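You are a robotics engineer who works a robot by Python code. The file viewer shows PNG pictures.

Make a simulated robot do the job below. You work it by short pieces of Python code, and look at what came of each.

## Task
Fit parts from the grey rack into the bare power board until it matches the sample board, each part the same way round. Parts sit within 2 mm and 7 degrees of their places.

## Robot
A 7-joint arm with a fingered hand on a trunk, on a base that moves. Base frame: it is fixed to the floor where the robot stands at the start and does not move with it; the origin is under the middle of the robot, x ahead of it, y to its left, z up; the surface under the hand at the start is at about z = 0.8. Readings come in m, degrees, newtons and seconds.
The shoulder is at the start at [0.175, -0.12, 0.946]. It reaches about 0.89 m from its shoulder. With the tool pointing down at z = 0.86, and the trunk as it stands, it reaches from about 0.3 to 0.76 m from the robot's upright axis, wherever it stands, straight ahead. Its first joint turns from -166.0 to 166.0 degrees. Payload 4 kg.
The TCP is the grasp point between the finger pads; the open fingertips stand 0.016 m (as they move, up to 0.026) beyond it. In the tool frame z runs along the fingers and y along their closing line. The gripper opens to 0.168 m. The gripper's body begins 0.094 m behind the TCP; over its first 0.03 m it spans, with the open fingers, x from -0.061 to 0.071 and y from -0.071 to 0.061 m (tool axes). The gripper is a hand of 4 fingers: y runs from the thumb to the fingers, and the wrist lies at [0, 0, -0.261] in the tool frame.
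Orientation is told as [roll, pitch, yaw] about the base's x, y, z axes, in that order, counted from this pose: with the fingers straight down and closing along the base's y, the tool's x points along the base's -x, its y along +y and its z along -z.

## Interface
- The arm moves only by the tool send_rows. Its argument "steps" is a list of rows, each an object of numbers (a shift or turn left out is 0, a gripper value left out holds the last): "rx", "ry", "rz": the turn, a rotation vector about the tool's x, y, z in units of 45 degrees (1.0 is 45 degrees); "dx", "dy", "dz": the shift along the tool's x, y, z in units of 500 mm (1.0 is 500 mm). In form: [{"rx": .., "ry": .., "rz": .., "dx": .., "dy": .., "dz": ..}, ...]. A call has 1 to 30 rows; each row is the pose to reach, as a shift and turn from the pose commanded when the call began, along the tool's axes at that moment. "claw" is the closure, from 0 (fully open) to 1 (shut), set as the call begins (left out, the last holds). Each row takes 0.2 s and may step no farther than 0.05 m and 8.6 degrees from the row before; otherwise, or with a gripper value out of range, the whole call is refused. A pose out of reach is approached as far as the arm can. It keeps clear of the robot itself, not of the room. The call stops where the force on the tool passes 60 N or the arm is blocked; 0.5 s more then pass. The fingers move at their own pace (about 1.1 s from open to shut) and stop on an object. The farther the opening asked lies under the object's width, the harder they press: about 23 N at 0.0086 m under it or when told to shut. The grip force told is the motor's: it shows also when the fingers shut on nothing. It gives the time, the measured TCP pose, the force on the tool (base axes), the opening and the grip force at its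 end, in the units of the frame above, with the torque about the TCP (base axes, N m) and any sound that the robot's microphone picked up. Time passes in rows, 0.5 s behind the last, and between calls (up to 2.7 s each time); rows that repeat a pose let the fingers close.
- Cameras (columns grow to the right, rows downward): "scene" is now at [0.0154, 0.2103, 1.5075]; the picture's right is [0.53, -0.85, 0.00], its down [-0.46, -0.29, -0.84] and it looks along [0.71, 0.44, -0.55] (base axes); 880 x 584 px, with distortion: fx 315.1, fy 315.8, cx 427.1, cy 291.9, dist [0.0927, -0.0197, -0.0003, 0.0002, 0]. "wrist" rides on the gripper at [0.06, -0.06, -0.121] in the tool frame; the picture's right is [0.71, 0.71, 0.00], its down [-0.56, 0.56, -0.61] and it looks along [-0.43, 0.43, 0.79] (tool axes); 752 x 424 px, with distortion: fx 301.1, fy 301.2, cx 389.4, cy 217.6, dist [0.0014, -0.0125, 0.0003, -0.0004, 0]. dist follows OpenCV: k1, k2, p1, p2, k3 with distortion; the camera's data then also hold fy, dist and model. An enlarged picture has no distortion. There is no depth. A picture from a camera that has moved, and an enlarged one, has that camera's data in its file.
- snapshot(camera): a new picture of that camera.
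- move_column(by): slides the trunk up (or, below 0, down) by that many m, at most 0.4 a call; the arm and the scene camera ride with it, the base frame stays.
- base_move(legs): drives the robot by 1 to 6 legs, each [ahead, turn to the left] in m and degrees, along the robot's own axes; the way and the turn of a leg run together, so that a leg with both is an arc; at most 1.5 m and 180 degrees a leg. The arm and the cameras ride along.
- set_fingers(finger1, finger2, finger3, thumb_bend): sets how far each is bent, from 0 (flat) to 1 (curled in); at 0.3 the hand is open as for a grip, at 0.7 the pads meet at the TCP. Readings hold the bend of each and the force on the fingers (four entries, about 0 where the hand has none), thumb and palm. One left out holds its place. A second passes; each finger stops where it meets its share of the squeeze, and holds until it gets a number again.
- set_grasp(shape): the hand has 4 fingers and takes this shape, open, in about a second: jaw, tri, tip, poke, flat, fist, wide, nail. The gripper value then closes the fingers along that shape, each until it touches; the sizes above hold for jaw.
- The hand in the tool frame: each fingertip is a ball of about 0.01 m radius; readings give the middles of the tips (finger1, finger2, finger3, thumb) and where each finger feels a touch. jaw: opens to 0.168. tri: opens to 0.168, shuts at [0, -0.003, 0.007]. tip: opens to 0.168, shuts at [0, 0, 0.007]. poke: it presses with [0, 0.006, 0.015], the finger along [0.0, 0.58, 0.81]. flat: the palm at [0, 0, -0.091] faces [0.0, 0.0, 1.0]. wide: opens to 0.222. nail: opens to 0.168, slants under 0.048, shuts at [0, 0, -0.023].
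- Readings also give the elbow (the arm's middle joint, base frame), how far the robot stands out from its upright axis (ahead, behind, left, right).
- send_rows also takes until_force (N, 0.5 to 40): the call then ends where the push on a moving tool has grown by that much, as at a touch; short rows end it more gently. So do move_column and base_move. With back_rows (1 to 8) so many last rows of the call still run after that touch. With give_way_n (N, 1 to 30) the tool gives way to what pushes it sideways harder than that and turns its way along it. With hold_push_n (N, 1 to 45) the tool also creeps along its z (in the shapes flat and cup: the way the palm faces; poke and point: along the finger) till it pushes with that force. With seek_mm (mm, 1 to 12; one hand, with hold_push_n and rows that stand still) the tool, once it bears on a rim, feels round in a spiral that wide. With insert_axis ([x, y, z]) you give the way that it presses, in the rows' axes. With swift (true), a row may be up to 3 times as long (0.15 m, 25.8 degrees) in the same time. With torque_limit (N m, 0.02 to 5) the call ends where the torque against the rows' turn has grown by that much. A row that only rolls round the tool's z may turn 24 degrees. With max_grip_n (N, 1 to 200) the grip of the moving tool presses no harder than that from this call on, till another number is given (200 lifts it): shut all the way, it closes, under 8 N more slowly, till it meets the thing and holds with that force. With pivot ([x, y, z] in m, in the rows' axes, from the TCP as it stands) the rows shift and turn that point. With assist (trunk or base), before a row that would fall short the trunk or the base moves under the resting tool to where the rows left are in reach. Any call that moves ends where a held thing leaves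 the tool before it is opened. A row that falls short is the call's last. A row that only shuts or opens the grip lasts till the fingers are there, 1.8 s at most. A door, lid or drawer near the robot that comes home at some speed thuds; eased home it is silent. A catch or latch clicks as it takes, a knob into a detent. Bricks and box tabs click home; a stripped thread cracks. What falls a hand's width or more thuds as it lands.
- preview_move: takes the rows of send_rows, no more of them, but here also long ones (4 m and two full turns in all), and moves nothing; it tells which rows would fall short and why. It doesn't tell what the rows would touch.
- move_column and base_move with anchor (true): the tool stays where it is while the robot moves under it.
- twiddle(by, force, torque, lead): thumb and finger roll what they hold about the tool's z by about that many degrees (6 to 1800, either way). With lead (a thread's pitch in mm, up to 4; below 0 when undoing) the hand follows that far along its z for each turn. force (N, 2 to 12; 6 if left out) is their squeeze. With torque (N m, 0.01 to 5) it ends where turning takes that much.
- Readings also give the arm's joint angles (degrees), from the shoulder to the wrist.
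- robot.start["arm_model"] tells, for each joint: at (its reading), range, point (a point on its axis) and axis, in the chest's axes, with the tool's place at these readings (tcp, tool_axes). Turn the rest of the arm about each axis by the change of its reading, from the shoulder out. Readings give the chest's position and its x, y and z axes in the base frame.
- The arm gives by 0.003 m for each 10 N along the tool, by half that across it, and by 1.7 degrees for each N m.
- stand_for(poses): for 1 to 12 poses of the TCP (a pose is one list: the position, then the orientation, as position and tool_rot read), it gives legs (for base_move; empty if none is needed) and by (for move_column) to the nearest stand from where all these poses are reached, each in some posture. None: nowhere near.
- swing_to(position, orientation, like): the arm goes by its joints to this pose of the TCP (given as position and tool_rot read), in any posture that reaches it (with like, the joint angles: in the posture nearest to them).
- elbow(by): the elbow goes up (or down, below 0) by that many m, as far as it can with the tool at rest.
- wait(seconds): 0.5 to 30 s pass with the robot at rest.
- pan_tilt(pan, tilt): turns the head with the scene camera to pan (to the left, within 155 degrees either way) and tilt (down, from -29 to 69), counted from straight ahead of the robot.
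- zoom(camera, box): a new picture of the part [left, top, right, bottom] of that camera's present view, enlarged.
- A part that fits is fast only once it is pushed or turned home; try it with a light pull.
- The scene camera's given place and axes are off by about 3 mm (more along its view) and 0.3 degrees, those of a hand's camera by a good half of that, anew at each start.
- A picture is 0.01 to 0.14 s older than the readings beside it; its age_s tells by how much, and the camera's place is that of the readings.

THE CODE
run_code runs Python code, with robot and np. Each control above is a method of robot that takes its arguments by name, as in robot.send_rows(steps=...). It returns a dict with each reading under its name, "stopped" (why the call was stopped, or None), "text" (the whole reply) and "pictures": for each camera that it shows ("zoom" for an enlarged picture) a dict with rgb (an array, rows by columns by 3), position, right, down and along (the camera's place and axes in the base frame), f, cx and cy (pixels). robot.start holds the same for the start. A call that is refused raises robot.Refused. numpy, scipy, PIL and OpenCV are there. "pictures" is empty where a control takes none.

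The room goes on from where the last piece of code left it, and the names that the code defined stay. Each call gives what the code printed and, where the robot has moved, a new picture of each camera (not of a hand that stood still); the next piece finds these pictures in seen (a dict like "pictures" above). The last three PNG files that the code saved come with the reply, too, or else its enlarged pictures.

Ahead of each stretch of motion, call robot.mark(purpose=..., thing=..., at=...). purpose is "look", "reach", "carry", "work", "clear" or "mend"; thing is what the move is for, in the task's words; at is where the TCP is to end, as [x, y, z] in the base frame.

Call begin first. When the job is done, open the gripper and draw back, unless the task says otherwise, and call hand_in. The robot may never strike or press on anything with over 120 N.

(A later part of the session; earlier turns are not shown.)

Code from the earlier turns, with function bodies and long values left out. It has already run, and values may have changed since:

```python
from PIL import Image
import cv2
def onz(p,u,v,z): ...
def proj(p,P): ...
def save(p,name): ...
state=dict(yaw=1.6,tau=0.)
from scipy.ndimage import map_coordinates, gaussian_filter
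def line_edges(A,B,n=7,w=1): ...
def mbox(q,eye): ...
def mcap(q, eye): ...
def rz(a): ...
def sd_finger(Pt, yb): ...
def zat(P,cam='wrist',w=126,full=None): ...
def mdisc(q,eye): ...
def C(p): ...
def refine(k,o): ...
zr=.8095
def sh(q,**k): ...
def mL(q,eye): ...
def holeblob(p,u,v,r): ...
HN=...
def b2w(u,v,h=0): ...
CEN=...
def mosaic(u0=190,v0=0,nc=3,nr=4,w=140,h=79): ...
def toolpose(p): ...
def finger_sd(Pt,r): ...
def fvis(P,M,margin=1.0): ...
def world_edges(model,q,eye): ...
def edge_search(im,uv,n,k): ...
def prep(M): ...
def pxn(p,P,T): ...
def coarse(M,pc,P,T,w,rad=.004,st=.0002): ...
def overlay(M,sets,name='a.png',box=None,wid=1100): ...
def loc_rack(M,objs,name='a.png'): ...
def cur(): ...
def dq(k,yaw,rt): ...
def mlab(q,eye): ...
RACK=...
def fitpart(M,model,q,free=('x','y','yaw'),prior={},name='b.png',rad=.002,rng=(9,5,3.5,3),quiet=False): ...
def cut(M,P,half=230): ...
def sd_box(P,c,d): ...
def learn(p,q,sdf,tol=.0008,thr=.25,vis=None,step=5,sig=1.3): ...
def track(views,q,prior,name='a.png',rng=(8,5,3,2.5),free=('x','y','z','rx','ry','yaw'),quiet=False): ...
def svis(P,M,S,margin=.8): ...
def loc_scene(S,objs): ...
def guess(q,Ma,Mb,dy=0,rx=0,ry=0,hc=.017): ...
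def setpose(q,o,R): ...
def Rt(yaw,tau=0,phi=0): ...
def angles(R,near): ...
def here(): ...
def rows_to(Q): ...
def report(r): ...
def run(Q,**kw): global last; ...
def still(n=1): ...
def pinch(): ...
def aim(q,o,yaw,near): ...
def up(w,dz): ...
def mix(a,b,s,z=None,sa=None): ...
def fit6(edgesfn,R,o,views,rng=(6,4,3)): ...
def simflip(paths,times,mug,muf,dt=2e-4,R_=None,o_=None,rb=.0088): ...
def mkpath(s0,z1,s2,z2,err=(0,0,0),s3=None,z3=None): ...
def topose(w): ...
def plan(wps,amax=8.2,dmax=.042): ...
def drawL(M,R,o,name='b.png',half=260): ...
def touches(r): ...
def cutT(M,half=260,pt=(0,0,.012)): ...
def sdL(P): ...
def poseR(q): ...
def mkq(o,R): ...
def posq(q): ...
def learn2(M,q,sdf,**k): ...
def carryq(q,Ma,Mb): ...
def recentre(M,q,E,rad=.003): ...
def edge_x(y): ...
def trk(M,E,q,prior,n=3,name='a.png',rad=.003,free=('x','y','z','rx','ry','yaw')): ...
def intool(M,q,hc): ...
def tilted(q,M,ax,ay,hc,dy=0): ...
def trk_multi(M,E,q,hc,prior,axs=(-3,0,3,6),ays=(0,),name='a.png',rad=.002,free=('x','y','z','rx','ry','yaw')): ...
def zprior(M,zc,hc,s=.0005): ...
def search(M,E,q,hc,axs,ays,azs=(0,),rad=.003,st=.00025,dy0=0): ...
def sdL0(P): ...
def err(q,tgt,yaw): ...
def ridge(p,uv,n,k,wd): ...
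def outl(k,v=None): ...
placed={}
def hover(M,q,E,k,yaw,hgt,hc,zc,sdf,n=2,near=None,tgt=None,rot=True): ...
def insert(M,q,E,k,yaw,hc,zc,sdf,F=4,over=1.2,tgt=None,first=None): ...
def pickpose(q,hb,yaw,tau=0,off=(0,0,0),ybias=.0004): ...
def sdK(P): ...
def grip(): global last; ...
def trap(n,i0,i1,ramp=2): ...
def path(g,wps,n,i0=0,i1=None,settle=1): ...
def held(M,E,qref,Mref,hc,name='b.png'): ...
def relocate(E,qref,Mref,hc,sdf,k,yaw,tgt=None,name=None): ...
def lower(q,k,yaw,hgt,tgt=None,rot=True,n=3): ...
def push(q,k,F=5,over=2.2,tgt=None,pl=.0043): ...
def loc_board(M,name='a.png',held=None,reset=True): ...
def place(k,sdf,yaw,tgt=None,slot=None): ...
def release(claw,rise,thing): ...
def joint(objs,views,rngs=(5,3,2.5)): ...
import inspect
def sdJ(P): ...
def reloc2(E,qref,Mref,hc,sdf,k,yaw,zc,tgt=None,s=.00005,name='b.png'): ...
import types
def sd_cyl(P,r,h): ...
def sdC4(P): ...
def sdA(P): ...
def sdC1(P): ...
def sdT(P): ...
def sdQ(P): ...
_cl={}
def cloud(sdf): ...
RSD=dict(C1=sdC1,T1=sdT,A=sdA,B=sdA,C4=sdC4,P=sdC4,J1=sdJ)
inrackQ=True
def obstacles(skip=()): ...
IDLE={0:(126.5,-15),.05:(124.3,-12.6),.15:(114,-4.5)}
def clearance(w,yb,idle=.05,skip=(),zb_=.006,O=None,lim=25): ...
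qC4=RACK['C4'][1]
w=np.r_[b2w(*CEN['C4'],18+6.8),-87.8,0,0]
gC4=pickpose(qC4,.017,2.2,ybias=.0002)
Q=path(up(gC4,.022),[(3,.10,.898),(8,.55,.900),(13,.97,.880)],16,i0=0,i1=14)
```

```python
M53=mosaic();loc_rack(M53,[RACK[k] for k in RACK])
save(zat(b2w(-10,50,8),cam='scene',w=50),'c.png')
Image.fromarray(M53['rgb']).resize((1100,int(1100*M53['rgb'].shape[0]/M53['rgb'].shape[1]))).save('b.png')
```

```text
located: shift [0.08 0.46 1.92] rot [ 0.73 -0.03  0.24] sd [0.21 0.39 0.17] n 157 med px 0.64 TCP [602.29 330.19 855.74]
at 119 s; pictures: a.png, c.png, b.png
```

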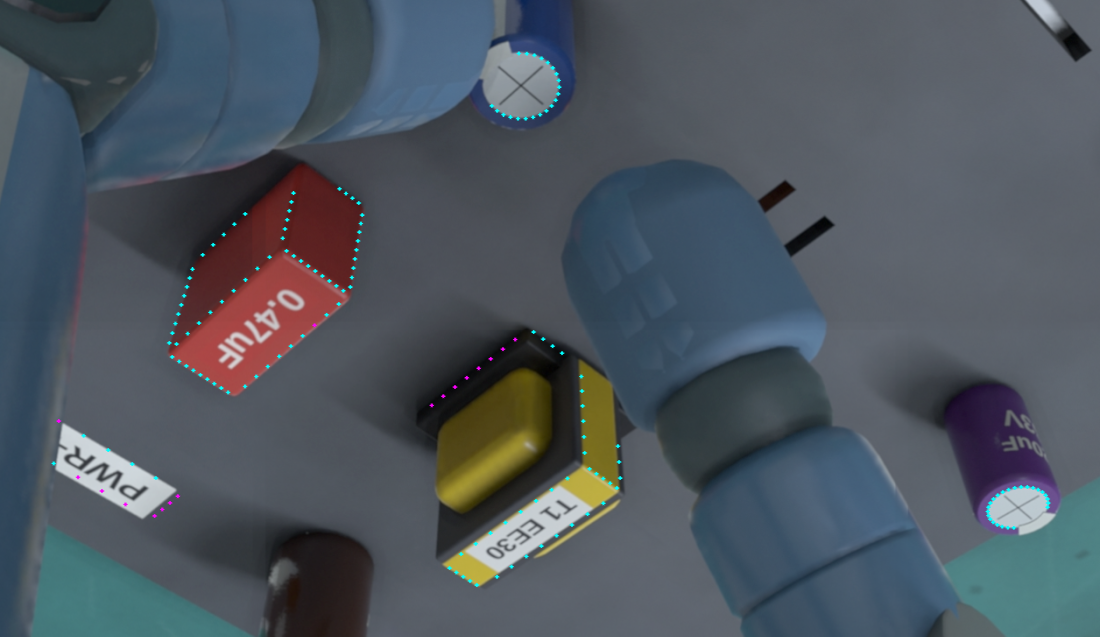

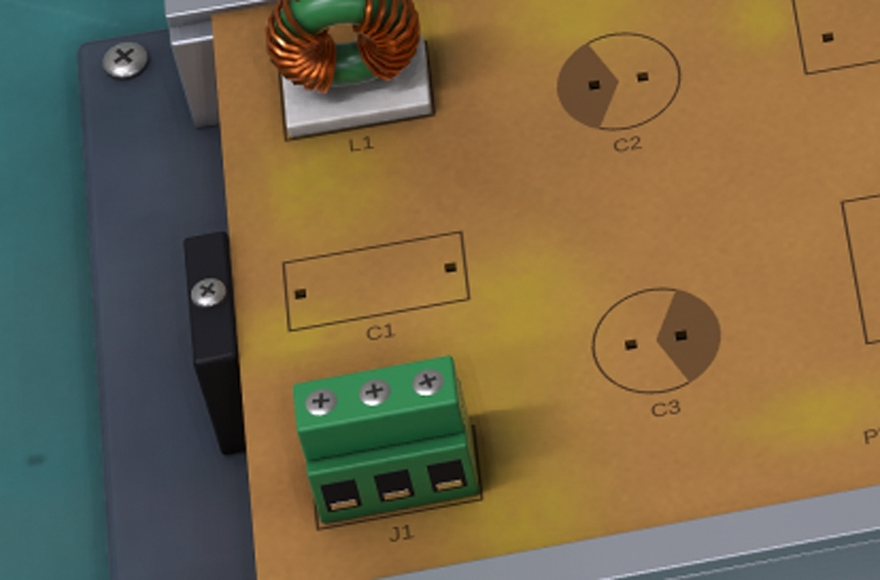

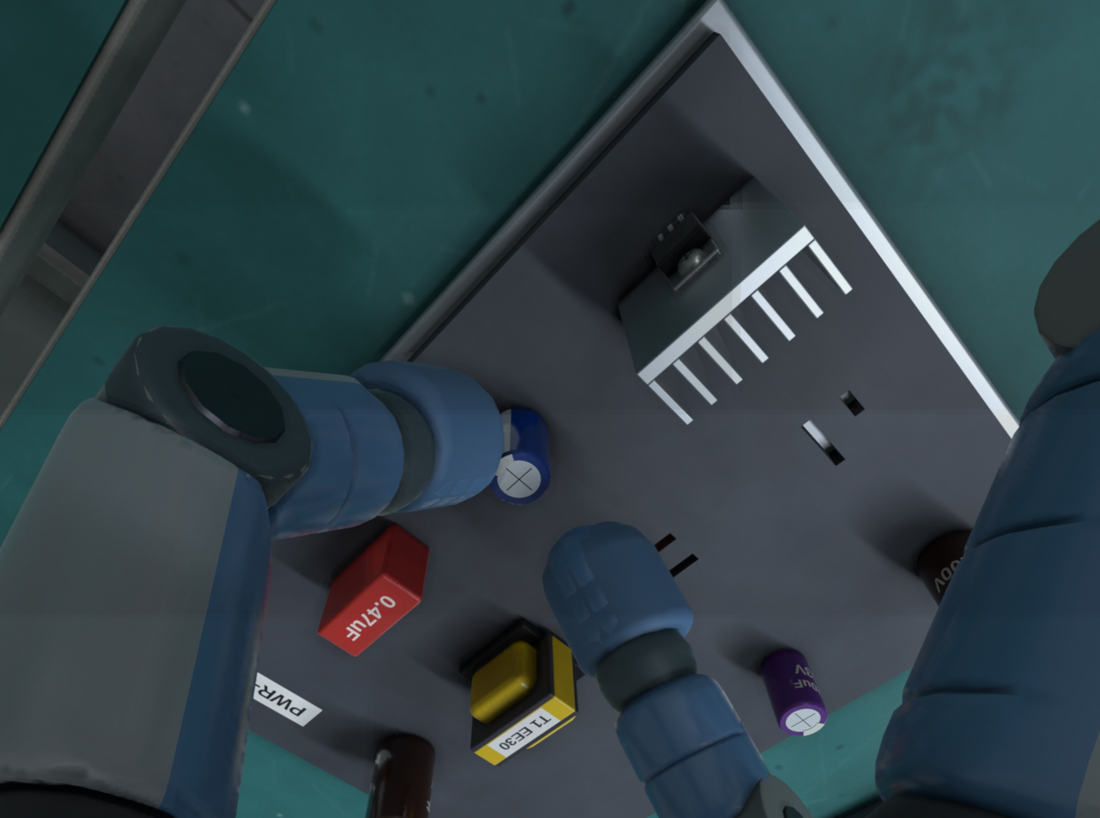

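```python
loc_rack(M53,[RACK[k] for k in ('T1','C4','P','lab','A')],name='a.png')
for k in ('C1','T1'):
    qq=fitpart(M53,RACK[k][0],RACK[k][1],free=('x','y','yaw'),name='b.png' if k=='C1' else 'c.png');print(k,(posq(qq)-posq(RACK[k][1]))*1e3)
```

```text
located: shift [-0.21 -0.12 -0.88] rot [0.04 0.08 0.08] sd [0.23 0.25 0.2 ] n 100 med px 0.24 TCP [602.82 330.86 853.97]
part {'x': (657.47, 0.04), 'y': (334.04, 0.03), 'yaw': (2.79, 0.19)} n 79 med px 0.25
C1 [-0.0048  0.8177  0.    ]
part {'x': (655.47, 0.06), 'y': (385.22, 0.04), 'yaw': (2.3, 0.28)} n 52 med px 0.25
T1 [-0.0088  0.0247  0.    ]
at 119 s; pictures: a.png, b.png, c.png
```

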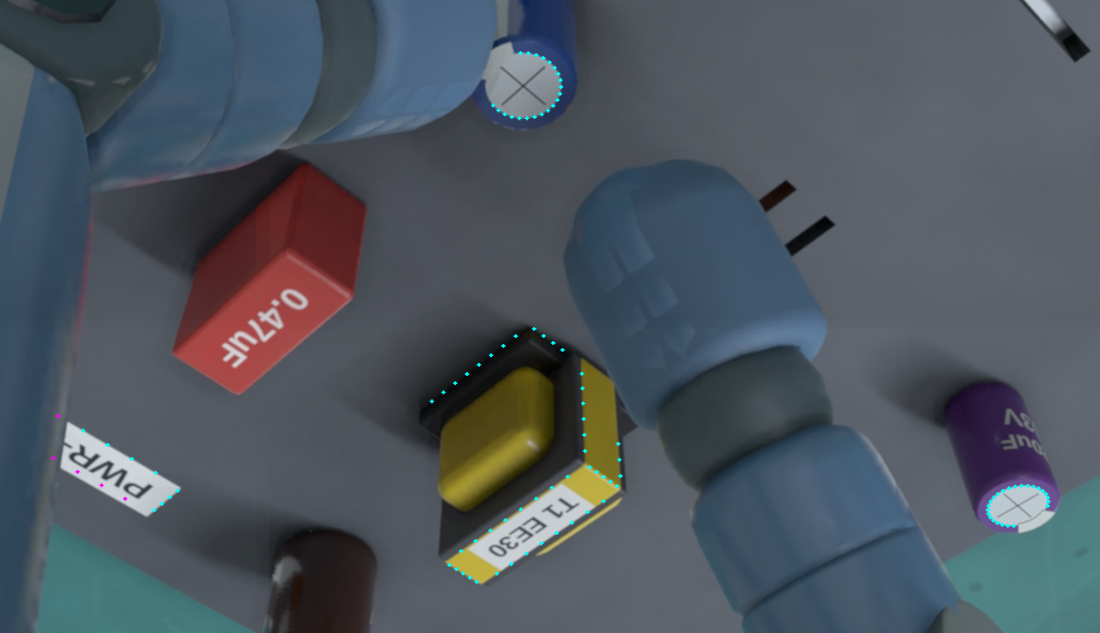

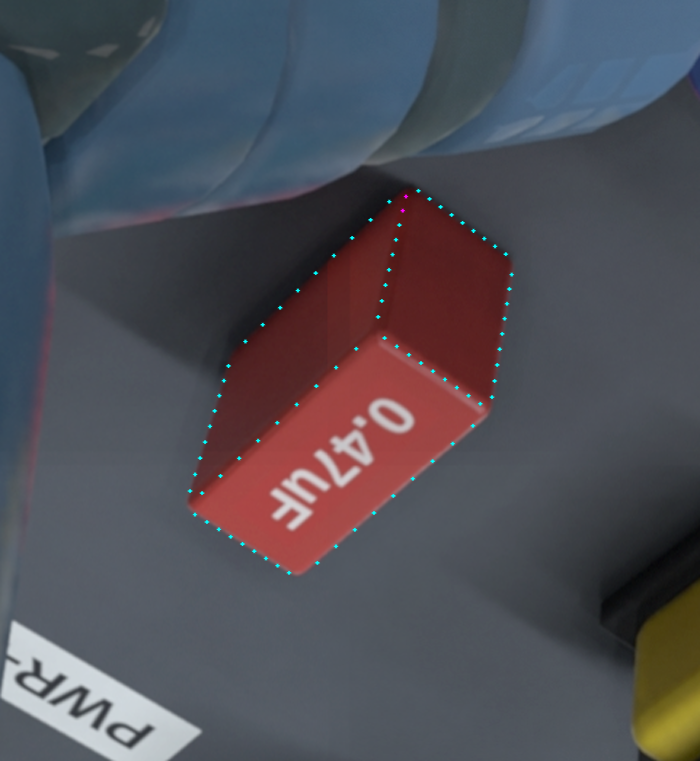

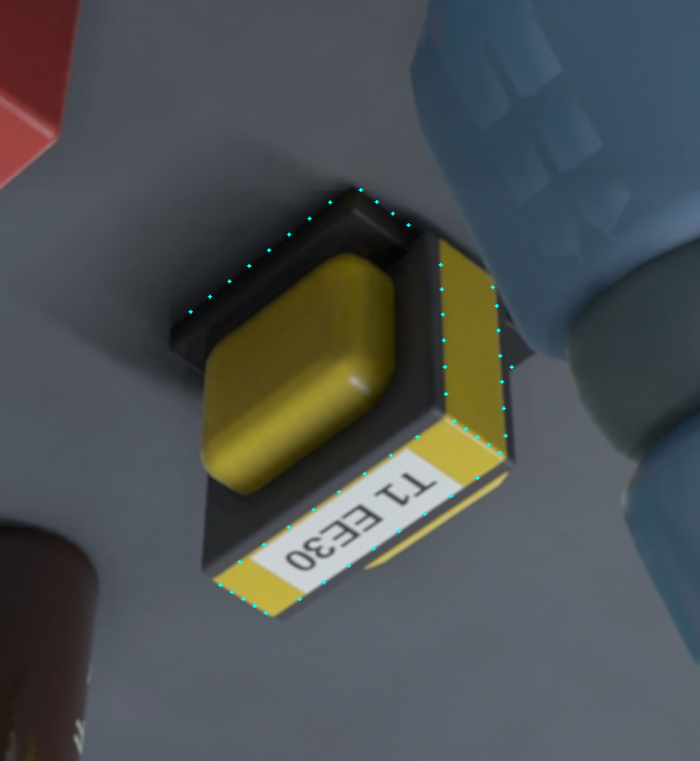

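```python
qC=fitpart(M53,mbox,RACK['C1'][1],free=('x','y','yaw'),name=None);RACK['C1']=(mbox,qC)
loc_rack(M53,[RACK[k] for k in RACK],name=None)
def mQ2(q,eye):
    # part frame as in the rack: plate face at y=-dy/2, fins towards +y
    X,Y,h,tp,tf=q['dx']/2,q['dy']/2,q['h'],q['tp'],q['tf'];E=line_edges((-X,-Y,h),(X,-Y,h),12)
    for i in range(7):
        x=(i-3)*(2*X-tf)/6
        for s in(-1,1): E+=line_edges((x+s*tf/2,-Y+tp+.0005,h),(x+s*tf/2,Y,h),4,w=.7)
        E+=[(np.array([x,Y,h]),np.array([1.,0,0]),1)]
        if i<6: E+=line_edges((x+tf,-Y+tp,h),(x+(2*X-tf)/6-tf,-Y+tp,h),2)
    if eye[1]<-Y:
        for s in(-1,1): E+=line_edges((s*X,-Y,.002),(s*X,-Y,h),6,w=.5)
        E+=line_edges((-X,-Y,0),(-.006,-Y,0),4,w=.5)+line_edges((.006,-Y,0),(X,-Y,0),4,w=.5)
    return E
pc=C(M53);k=M53['rgb'].shape[1]/1100
for nm,uv in dict(plL=(639,377),plR=(806,227),finL=(689,423),finR=(850,292)).items(): print(nm,onz(pc,np.array(uv)*k,zr+.035)*1e3)
for nm,uv in dict(bL=(619,303),bR=(753,178)).items(): print(nm,onz(pc,np.array(uv)*k,zr)*1e3)
```

```text
part {'x': (657.47, 0.04), 'y': (334.04, 0.03), 'yaw': (2.79, 0.19)} n 79 med px 0.25
located: shift [-0.23 -0.11 -0.88] rot [0.03 0.08 0.08] sd [0.22 0.21 0.13] n 171 med px 0.26 TCP [602.81 330.86 853.97]
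Traceback (most recent call last):
  File "code122", line 16, in <module>
    for nm,uv in dict(plL=(639,377),plR=(806,227),finL=(689,423),finR=(850,292)).items(): print(nm,onz(pc,np.array(uv)*k,zr+.035)*1e3)
                                                                                                   ~~~^^^^^^^^^^^^^^^^^^^^^^^^^^^
TypeError: onz() missing 1 required positional argument: 'z'
at 119 s; pictures: none, as the robot has not moved
```

```python
pts={}
for nm,uv in dict(plL=(639,377),plR=(806,227),finL=(689,423),finR=(850,292)).items(): pts[nm]=onz(pc,uv[0]*k,uv[1]*k,zr+.035);print(nm,pts[nm]*1e3)
for nm,uv in dict(bL=(619,303),bR=(753,178)).items(): print(nm,onz(pc,uv[0]*k,uv[1]*k,zr)*1e3)
c=np.mean(list(pts.values()),0)
qQ=dict(x=c[0],y=c[1],z=zr,yaw=2.2,dx=.034,dy=.014,h=.035,tp=.0025,tf=.0012)
qQ=fitpart(M53,mQ2,qQ,free=('x','y','yaw','dx','dy','h','tp','tf'),name='a.png',rad=.0008,rng=(5,4,3,3))
```

```text
plL [570.7175 324.8375 844.5   ]
plR [536.9214 323.301  844.5   ]
finL [569.6611 337.8003 844.5   ]
finR [537.0084 336.7872 844.5   ]
bL [570.3827 324.1613 809.5   ]
bR [537.1697 323.2677 809.5   ]
part {'x': (553.54, 0.02), 'y': (330.4, 0.1), 'yaw': (2.11, 0.11), 'dx': (33.72, 0.08), 'dy': (13.69, 0.06), 'h': (35.03, 0.23), 'tp': (2.69, 0.04), 'tf': (1.31, 0.03)} n 107 med px 0.06
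at 119 s; pictures: a.png
```

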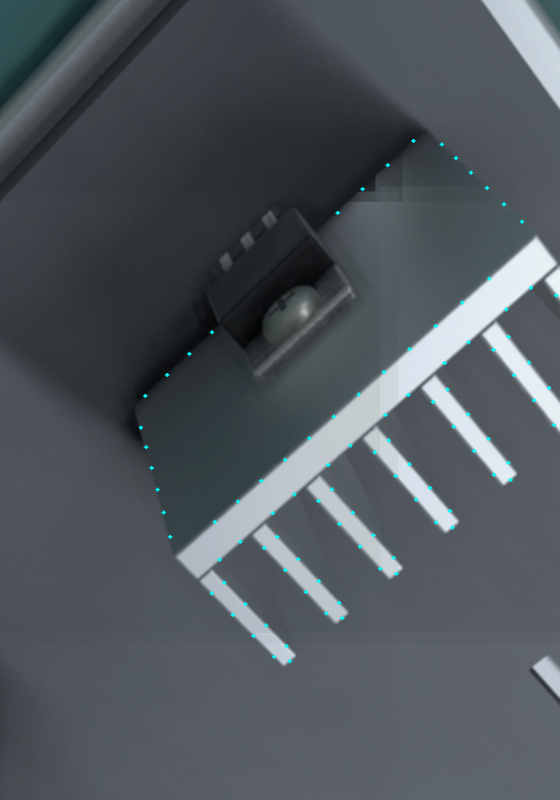

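```python
RACK['Q1']=(mQ2,qQ)
qd=fitpart(M53,mdisc,RACK['C4'][1],free=('x','y'),name=None,rad=.001)
gC4=pickpose(qd,.017,2.2,ybias=0);print(gC4*1e3)
r=run(plan([(up(gC4,.014),2),(gC4,4)]),until_force=2.5)
```

```text
part {'x': (605.51, 0.04), 'y': (331.28, 0.04)} n 24 med px 0.03
[ 605.5084  331.2759  833.3    2200.        0.        0.    ]
rows 6 max step mm 4.6 deg 0.0
aim [605.5 331.3 833.3] [2.2 0.  0. ]
t 120.2 stop: None pos [0.6077, 0.3322, 0.8332] [0.2, 0.2, 1.7] F [-0.4, -0.8, -0.3] T [0.0, -0.02, -0.02] gap 0.02 grip 0.0
  bend [0.04, 0.65, 0.03, 0.65] tips [0.0009, 0.0191, 0.0062] [-0.0003, -0.0193, 0.0072] ff [0.0, 0.0, 0.0, 0.1, 0.0, 0.1] []
at 120 s; pictures: scene, wrist
```

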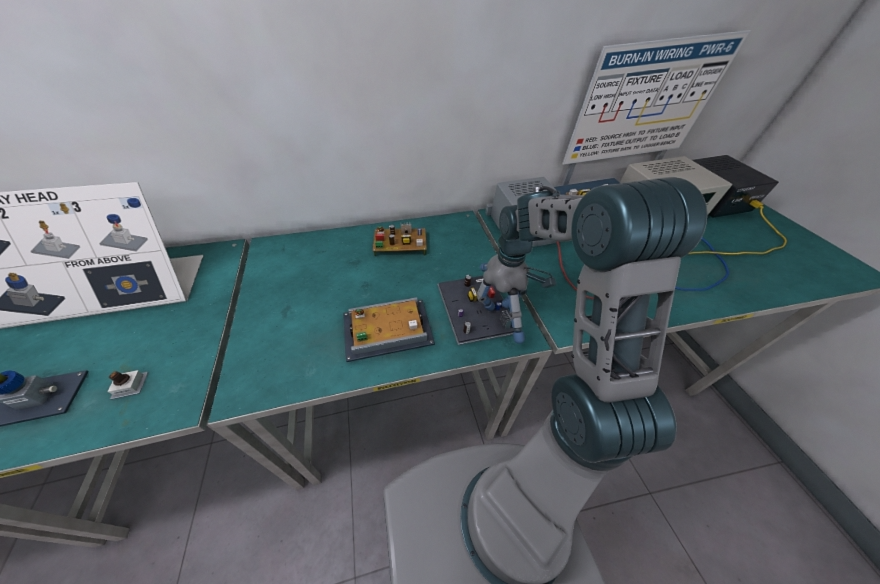

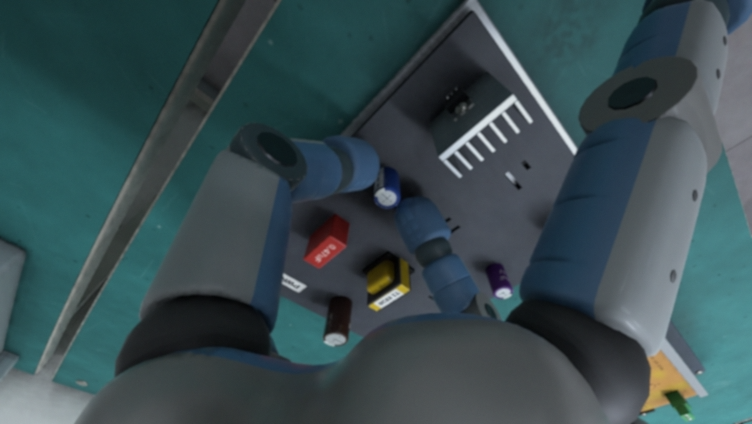

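```python
M54=mosaic();loc_rack(M54,[RACK[k] for k in RACK],name=None)
qc=dict(x=qd['x'],y=qd['y'],z=zr,yaw=-87.8,r=.0065,h=.021,rho=.0008,rt=.0045)
qc=fitpart(M54,mcap,qc,free=('x','y','r','rt','h'),rad=.001)
intool(M54,qc,.017);save(cutT(M54,260),'c.png')
```

```text
located: shift [ 1.16 -1.47 -0.44] rot [-0.07  0.12 -0.  ] sd [0.15 0.14 0.09] n 264 med px 0.24 TCP [605.05 331.73 833.35]
part {'x': (605.61, 0.08), 'y': (331.35, 0.08), 'r': (6.57, 0.03), 'rt': (4.49, 0.03), 'h': (20.94, 0.18)} n 60 med px 0.2
in tool: centre [-0.57 -0.41  6.85] up axis (deg) [0.21 0.19]
at 120 s; pictures: b.png, c.png
```

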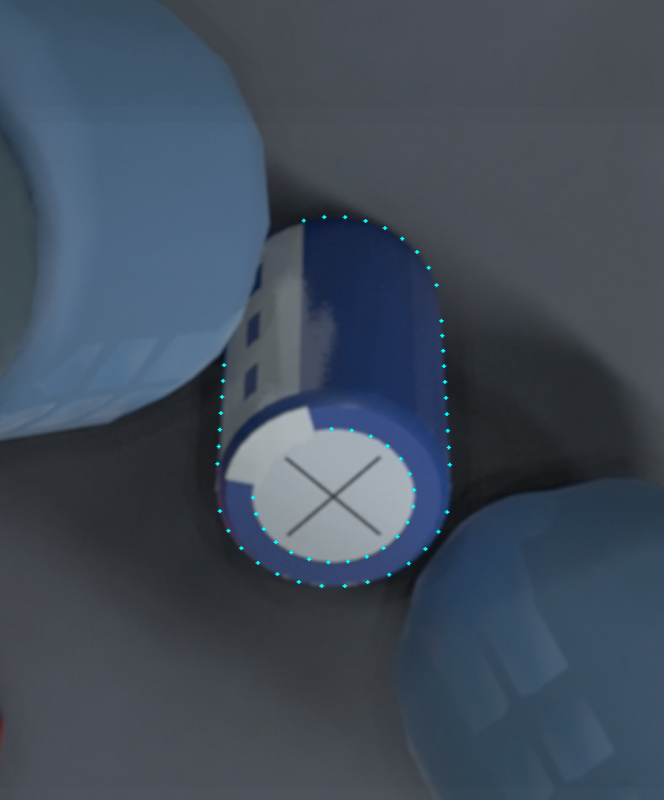

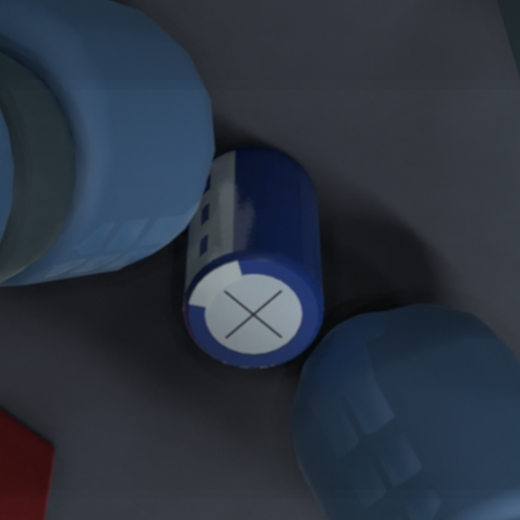

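```python
def topview(M,q,h,half=.008,res=.00004):
    g=np.arange(-half,half,res);X,Y=np.meshgrid(g,-g);P=np.stack([X,Y,np.full_like(X,h)],-1).reshape(-1,3)@poseR(q).T+posq(q);uv=proj(C(M),P).astype(np.float32)
    return cv2.remap(M['rgb'],uv[:,0].reshape(X.shape),uv[:,1].reshape(X.shape),cv2.INTER_CUBIC)
def cross(M,q,h,rc):
    """turn (deg) and offset (mm) of the scored cross in the part's own frame"""
    g=cv2.GaussianBlur(M['rgb'].astype(np.float32).mean(2),(0,0),.8);R=poseR(q);o=posq(q);s=np.r_[np.linspace(-rc,-.0006,14),np.linspace(.0006,rc,14)];t=np.arange(-.0007,.00071,.00002);x=np.zeros(3)
    def samp(x,arm,t):
        a=np.radians(x[0]+90*arm);d=np.array([np.cos(a),np.sin(a),0]);n=np.array([-d[1],d[0],0]);P=np.array([x[1],x[2],h])+s[:,None,None]*d+t[None,:,None]*n
        W=P.reshape(-1,3)@R.T+o;uv=proj(C(M),W);return map_coordinates(g,uv.T[::-1],order=1).reshape(len(s),-1)
    def score(x): return sum(np.clip((lambda v:(v[:,0]+v[:,2])/2-v[:,1])(samp(x,a,np.array([-.0003,0,.0003]))),-5,40).sum() for a in(0,1))
    best=max(((score(np.array([a,dx,dy])),a,dx,dy) for a in np.arange(-24,24.1,2) for dx in np.arange(-.0004,.00041,.0001) for dy in np.arange(-.0004,.00041,.0001)))
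    from scipy.optimize import minimize
    r=minimize(lambda y:-score(y*[1,1e-4,1e-4]),[best[1],best[2]*1e4,best[3]*1e4],method='Nelder-Mead',options=dict(initial_simplex=np.array([best[1],best[2]*1e4,best[3]*1e4])+np.vstack([np.zeros(3),np.eye(3)*.7])))
    print('cross: turn',r.x[0].round(2),'offset',(r.x[1:]/10).round(2),'score',round(-r.fun));return r.x[0]
a=cross(M54,qc,.021,.0033);qc['yaw']+=a;print(qc['yaw'])
save(topview(M54,qc,.021),'a.png')
EC4=learn2(M54,qc,sdC4,tol=.0004,thr=.2);print(len(EC4[0]))
state['p']=toolpose(M54)[0]
grip()
```

```text
cross: turn 0.0 offset [-0. -0.] score 2240
-87.8
421
aim [605.1 331.7 833.4] [2.2 0.  0. ]
t 121.5 stop: None pos [0.6078, 0.3322, 0.8332] [0.2, 0.2, 1.7] F [0.1, 0.3, 0.2] T [0.01, 0.02, -0.02] gap 0.0106 grip 14.7
  bend [0.14, 0.68, 0.14, 0.67] tips [0.0003, 0.0145, 0.0057] [-0.0001, -0.0119, 0.0059] ff [0.0, 13.4, 0.0, 0.0, 13.5, 0.0] ['mean force: [0.15, -0.2, 0.18]', 'touch: [-, [0.0002, 0.0067, 0.0059], -, [-0.0009, -0.0062, 0.0064]]']
t 122.4 stop: None pos [0.6078, 0.3322, 0.8333] [0.2, 0.2, 1.7] F [-0.1, 1.1, 0.6] T [0.05, 0.01, 0.02] gap 0.1109 grip 13.0
  bend [0.05, 0.68, 0.03, 0.68] tips [0.0001, 0.0125, 0.006] [-0.0004, -0.0126, 0.0058] ff [0.0, 12.7, 0.1, 0.0, 12.8, 0.0] ['mean force: [-0.06, -0.44, 0.0]', 'touch: [-, [-0.0005, 0.0073, 0.0064], -, [-0.0007, -0.0068, 0.0066]]']
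at 122 s; pictures: scene, wrist, a.png
```

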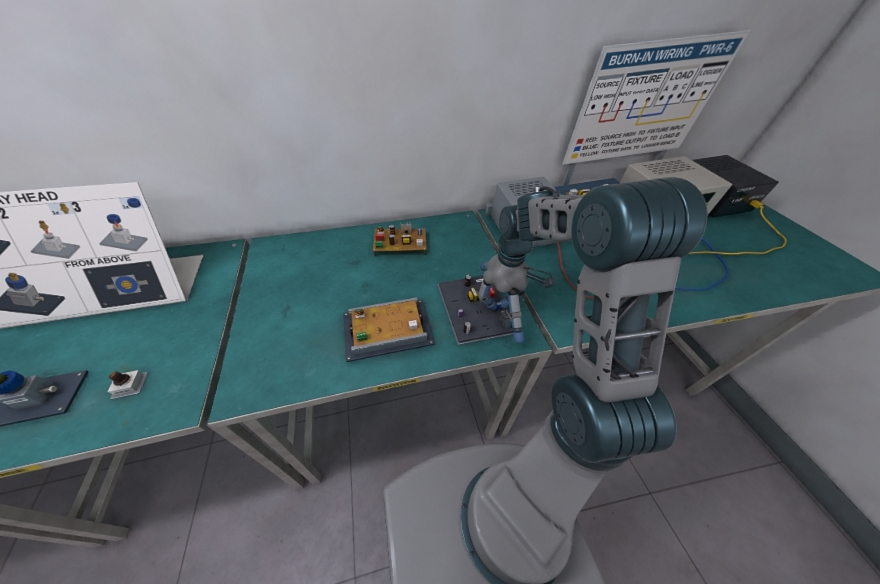

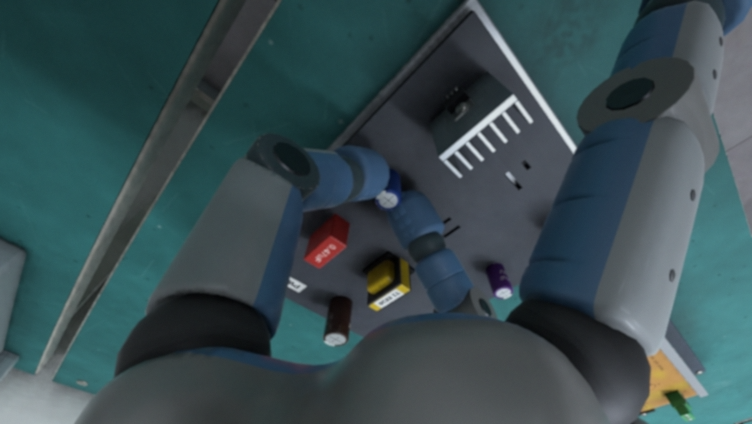

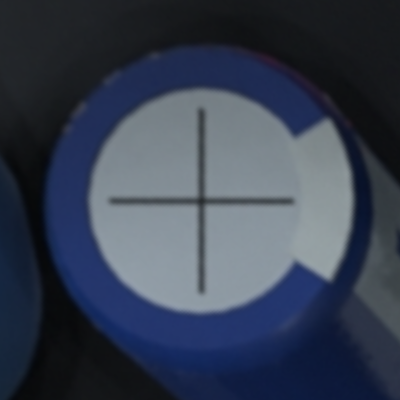

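```python
M55=mosaic();loc_rack(M55,[RACK[k] for k in RACK if k!='C4'],name=None)
q=trk(M55,EC4,qc,lambda q:(q['z']-zr-.0002)/.0003,rad=.001)
intool(M55,q,.017);cross(M55,q,.021,.0033);save(cutT(M55,260),'c.png');qc2=q
```

```text
located: shift [ 1.25 -1.66 -0.53] rot [-0.07  0.18  0.03] sd [0.15 0.14 0.09] n 241 med px 0.23 TCP [605.1  331.63 833.39]
track {'x': (606.04, 0.2), 'y': (332.49, 0.26), 'z': (809.9, 0.27), 'rx': (0.07, 0.49), 'ry': (-0.1, 0.34), 'yaw': (-86.44, 0.5)} n [213] med px 0.15
in tool: centre [-0.95  0.78  6.48] up axis (deg) [0.33 0.17]
cross: turn 0.0 offset [ 0.1 -0. ] score 2240
at 122 s; pictures: a.png, c.png
```

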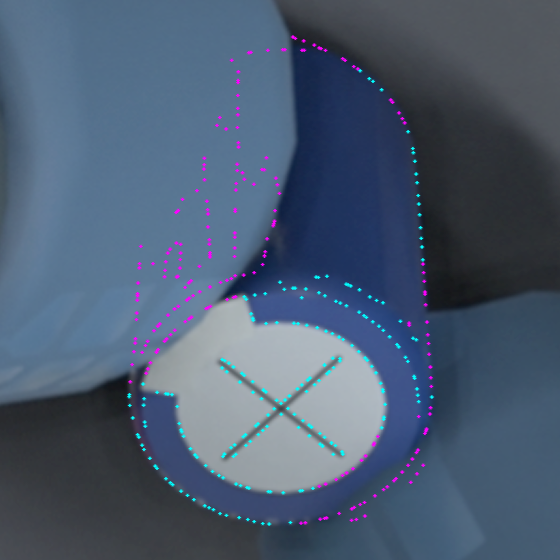

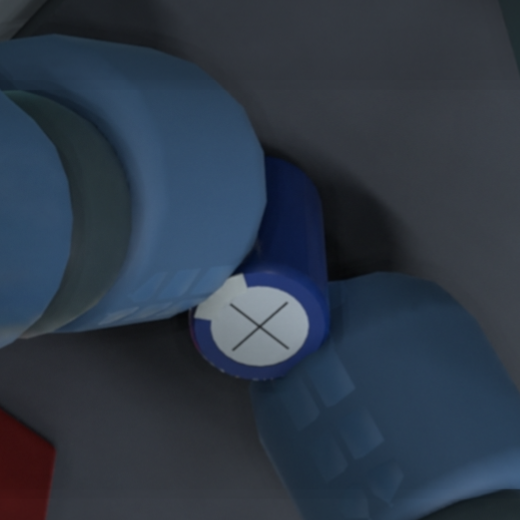

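```python
src=inspect.getsource(cross).replace(',-5,40)',',-5,200)');exec(src)
cross(M54,qc,.021,.0033);cross(M55,qc2,.021,.0033)
robot.mark(purpose='carry',thing='blue capacitor C4',at=[float(v) for v in b2w(*CEN['C4'],24)])
r=run(plan([(up(here(),.005),2),(up(here(),.018),2)]))
```

```text
cross: turn -0.03 offset [ 0.04 -0.03] score 2728
cross: turn -0.11 offset [ 0.04 -0.03] score 2794
rows 4 max step mm 7.4 deg 0.0
aim [605.1 331.6 851.4] [2.2 0.  0. ]
t 123.7 stop: None pos [0.6054, 0.3319, 0.8498] [0.2, 0.1, 1.7] F [-0.2, 0.2, -1.4] T [0.0, 0.02, 0.0] gap 0.1113 grip 13.0
  bend [0.03, 0.68, 0.03, 0.68] tips [0.0001, 0.0125, 0.006] [-0.0004, -0.0126, 0.0058] ff [0.1, 12.7, 0.0, 0.0, 12.9, 0.1] ['touch: [-, [0.0001, 0.0072, 0.0055], -, [0.0008, -0.006, 0.0058]]']
at 124 s; pictures: scene, wrist
```

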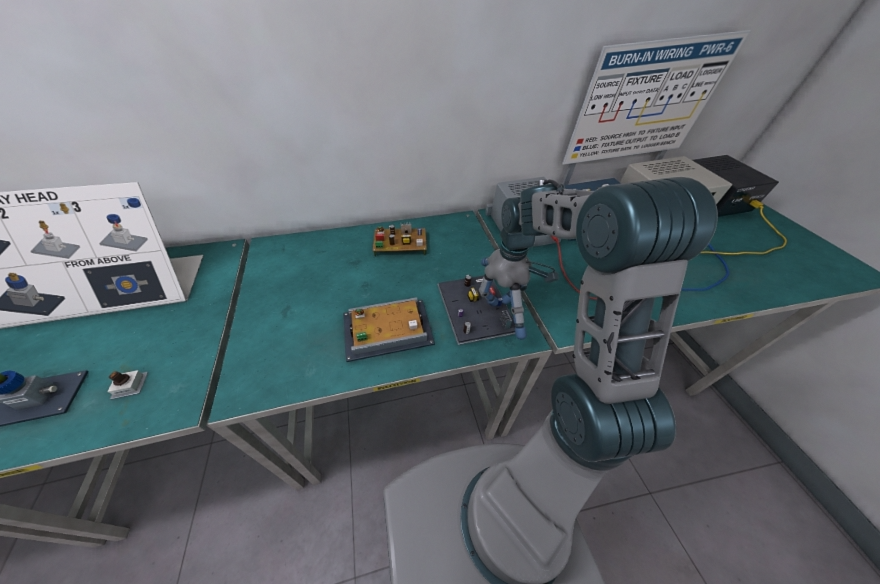

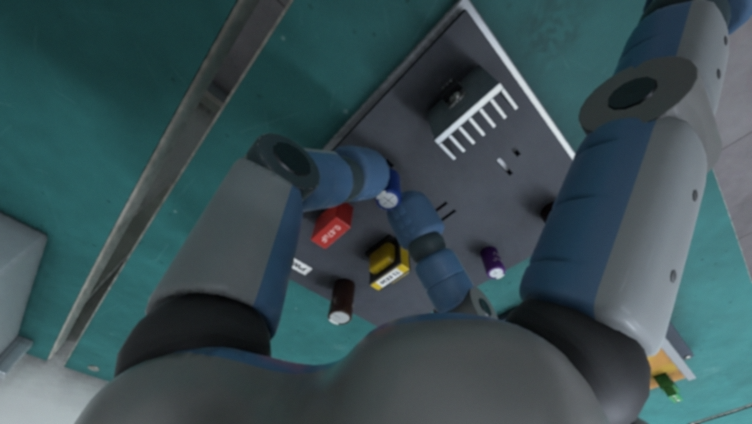

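```python
M56=mosaic();loc_rack(M56,[RACK[k] for k in RACK if k!='C4'],name=None)
q=trk(M56,EC4,carryq(qc2,M55,M56),zprior(M56,.0064,.017,s=.0005),rad=0)
intool(M56,q,.017);cross(M56,q,.021,.0033);qc3=q
qm=fitpart(M56,mcap,q|{k:qc[k] for k in('r','h','rho','rt')},free=('x','y','z','rx','ry'),rad=0,rng=(4,3,3));intool(M56,qm,.017)
save(np.hstack([cutT(M55,230),cutT(M56,230),zat(posq(q),cam='scene',w=40)['rgb'][60:520,200:680]]),'c.png')
```

```text
located: shift [-0.29 -0.55 -1.12] rot [0.01 0.05 0.17] sd [0.13 0.12 0.08] n 227 med px 0.18 TCP [605.08 330.82 850.79]
track {'x': (605.87, 0.15), 'y': (331.53, 0.28), 'z': (827.68, 0.34), 'rx': (0.02, 0.52), 'ry': (-0.02, 0.2), 'yaw': (-0.09, 0.51)} n [209] med px 0.03
in tool: centre [-0.78  0.61  6.12] up axis (deg) [0.36 0.15]
cross: turn -0.06 offset [ 0.04 -0.04] score 3088
part {'x': (606.04, 0.28), 'y': (331.43, 0.38), 'z': (827.12, 0.6), 'rx': (-1.05, 0.52), 'ry': (0.14, 0.31)} n 32 med px 0.24
in tool: centre [-1.01  0.83  6.68] up axis (deg) [0.16 1.21]
at 124 s; pictures: a.png, b.png, c.png
```

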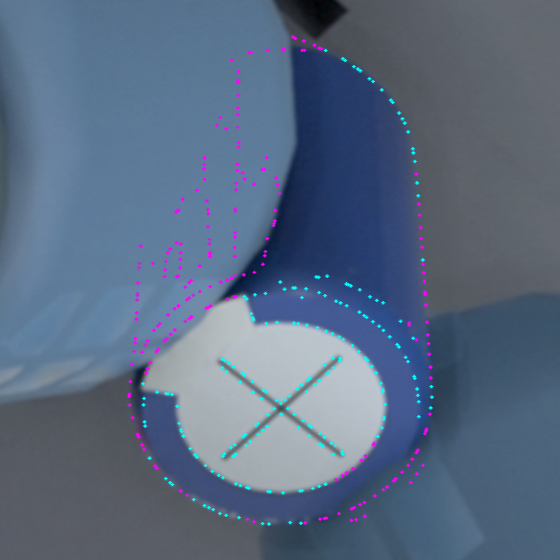

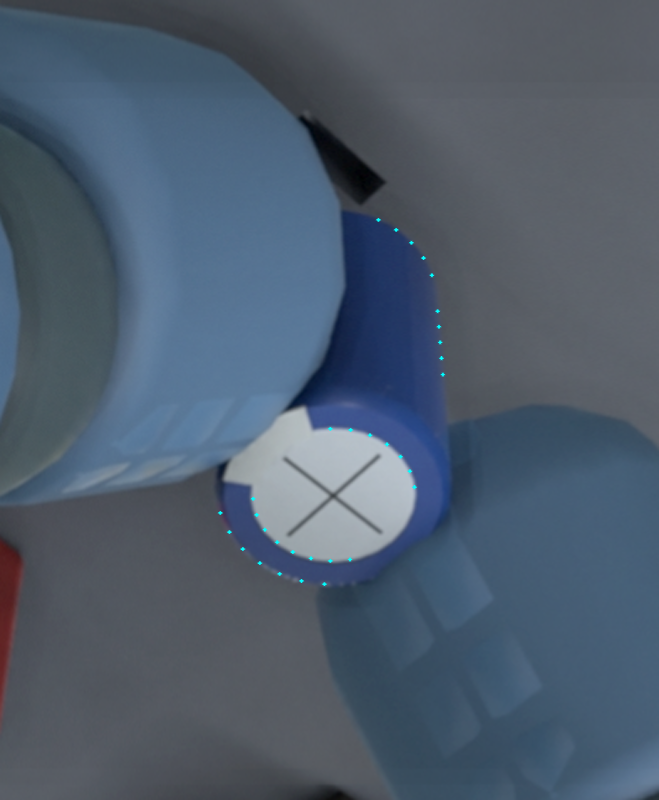

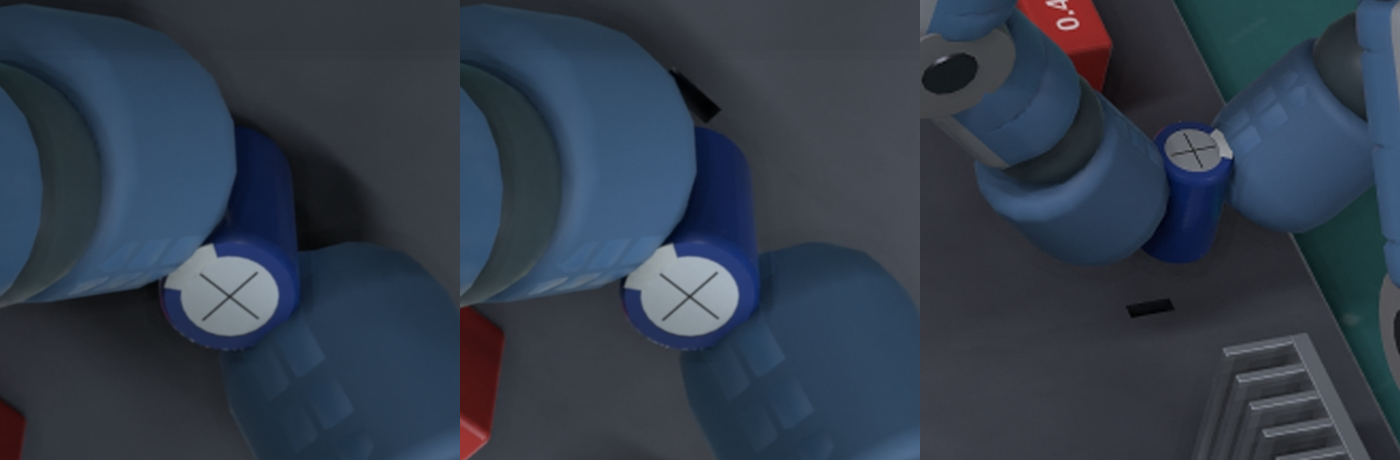

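```python
qc3=trk(M56,EC4,qc3,zprior(M56,.0063,.017,s=.00003),rad=0,name=None);intool(M56,qc3,.017)
g=aim(qc3,b2w(*CEN['C4'],9),-177.8,-87.8);print(g*[1e3,1e3,1e3,1,1,1])
Q=path(g,[(3,.06,.886),(7,.5,.894),(12,.98,.880)],15,i0=0,i1=13,settle=2)
print(min(min(clearance(w,13,0,skip=('C4',)).values(),default=99) for w in Q))
r=run(Q)
```

```text
track {'x': (605.96, 0.07), 'y': (331.64, 0.19), 'z': (827.5, 0.03), 'rx': (0.09, 0.52), 'ry': (-0.03, 0.19), 'yaw': (-0.04, 0.51)} n [204] med px 0.18
in tool: centre [-0.87  0.71  6.3 ] up axis (deg) [0.36 0.08]
[624.2811 568.9511 863.2028 -89.1042   0.189    0.1998]
rows 17 step mm 32.2 deg 8.3
11.9
aim [624.3 569.  863.2] [-89.1   0.2   0.2]
t 127.2 stop: None pos [0.6251, 0.5697, 0.8622] [-0.5, 0.1, -89.2] F [0.1, -0.3, -0.4] T [0.03, 0.04, -0.01] gap 0.1113 grip 12.4
  bend [0.03, 0.68, 0.03, 0.68] tips [0.0001, 0.0125, 0.006] [-0.0004, -0.0126, 0.0058] ff [0.0, 12.8, 0.0, 0.1, 12.7, 0.0] ['mean force: [0.3, -0.06, -0.13]', 'touch: [-, [-0.0004, 0.0068, 0.0057], -, [0.0002, -0.006, 0.0062]]']
at 127 s; pictures: scene, wrist
```

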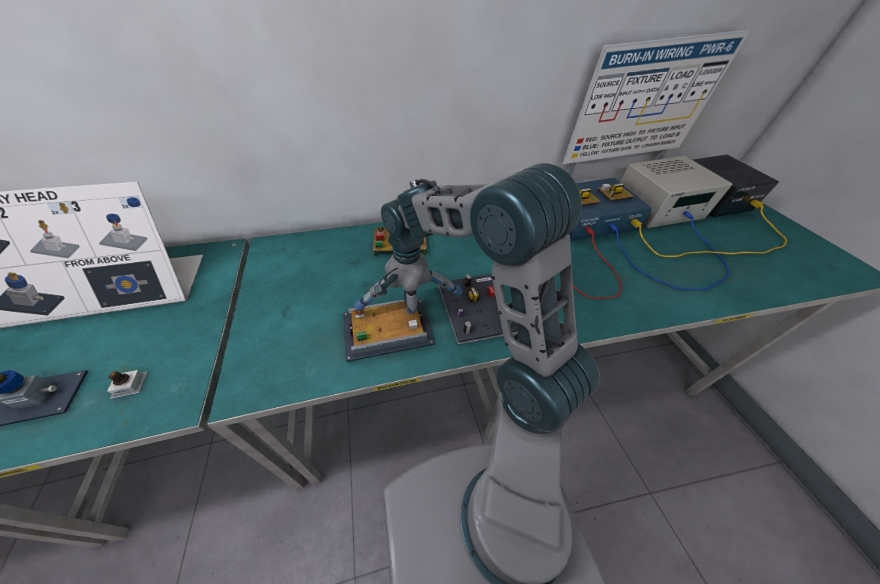

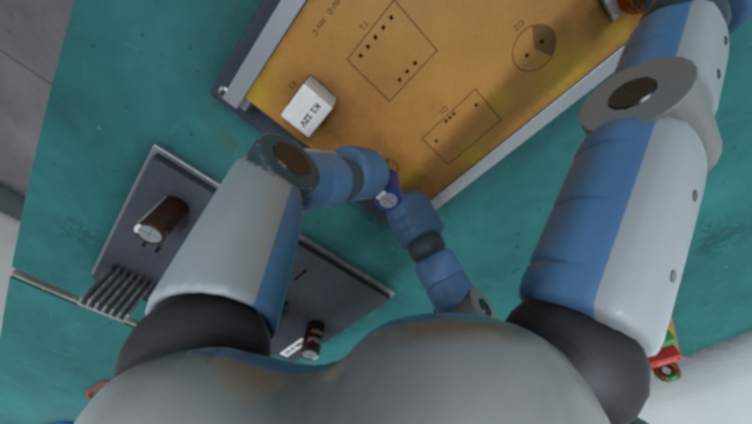

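```python
M57,q=relocate(EC4,qc3,M56,.017,sdC4,'C4',-177.8,name='a.png')
cross(M57,q,.021,.0033)
save(zat(b2w(*CEN['C4'],8),cam='scene',w=50),'c.png')
```

```text
board: rot [-0.01  0.15 -0.13] sd at part [0.02 0.02 0.08] holes 12 / 12 lines 91 / 91 med px 0.24 TCP [626.27 569.15 862.69] [-89.04   0.2    0.4 ]
track {'x': (626.79, 0.03), 'y': (568.18, 0.02)} n [195] med px 0.22
  moved in hand [-0.01 -0.08  0.  ]
pin centre minus target mm [1.75 0.04 4.19] yaw err 0.54 lean [0.47 0.17]
  body over board 8.49
cross: turn 0.12 offset [ 0.04 -0.03] score 2231
at 127 s; pictures: a.png, b.png, c.png
```

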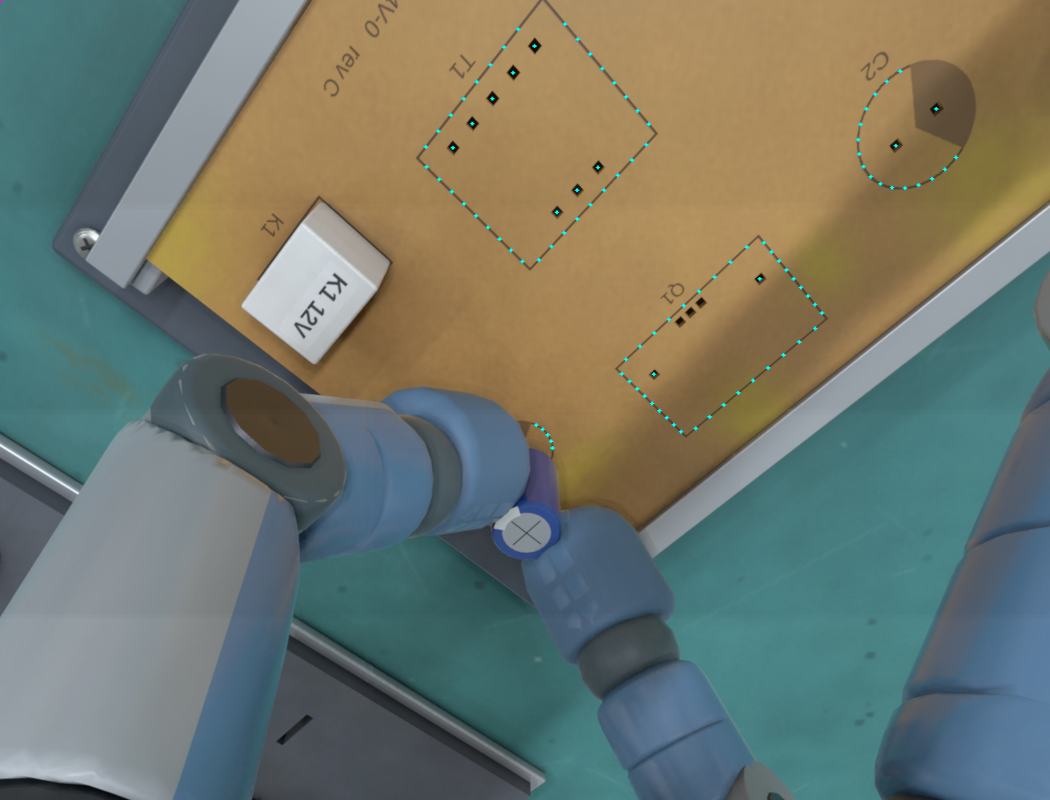

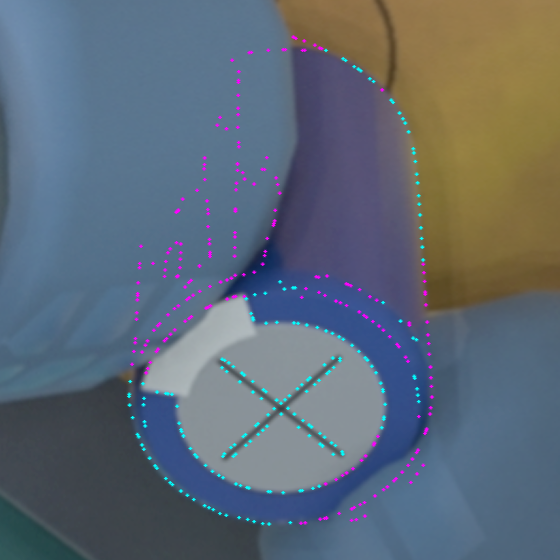

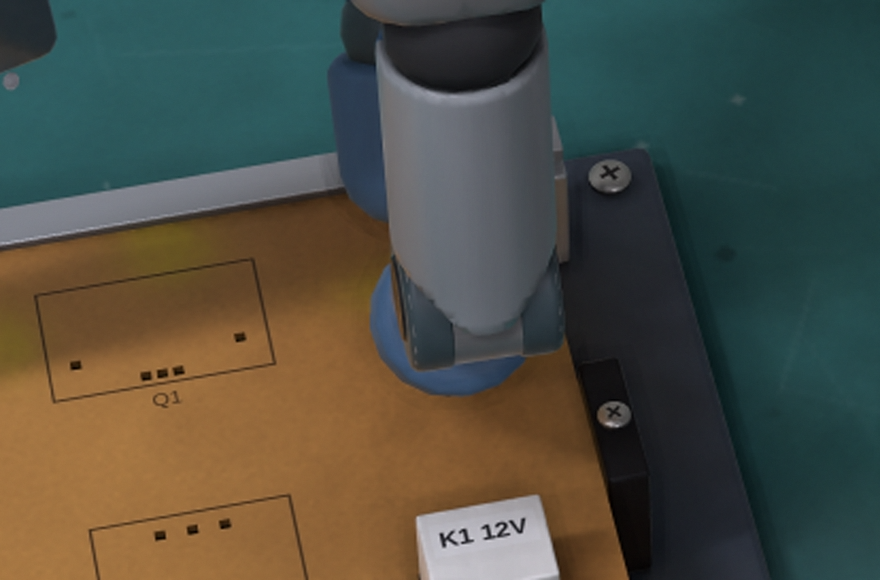

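```python
r=lower(q,'C4',-177.8,5.4,rot=False,n=3)
```

```text
rows 3 max step mm 1.7 deg 0.0
aim [624.5 569.1 859.6] [-89.1   0.2   0.2]
t 128.1 stop: None pos [0.6248, 0.5699, 0.8596] [-0.4, 0.2, -89.2] F [0.5, -0.3, 1.0] T [0.02, -0.03, 0.0] gap 0.1113 grip 12.8
  bend [0.03, 0.68, 0.03, 0.68] tips [0.0001, 0.0125, 0.006] [-0.0004, -0.0126, 0.0058] ff [0.0, 12.7, 0.0, 0.0, 12.7, 0.0] ['touch: [-, [-0.0004, 0.0067, 0.006], -, [0.0005, -0.006, 0.0047]]']
at 128 s; pictures: scene, wrist
```

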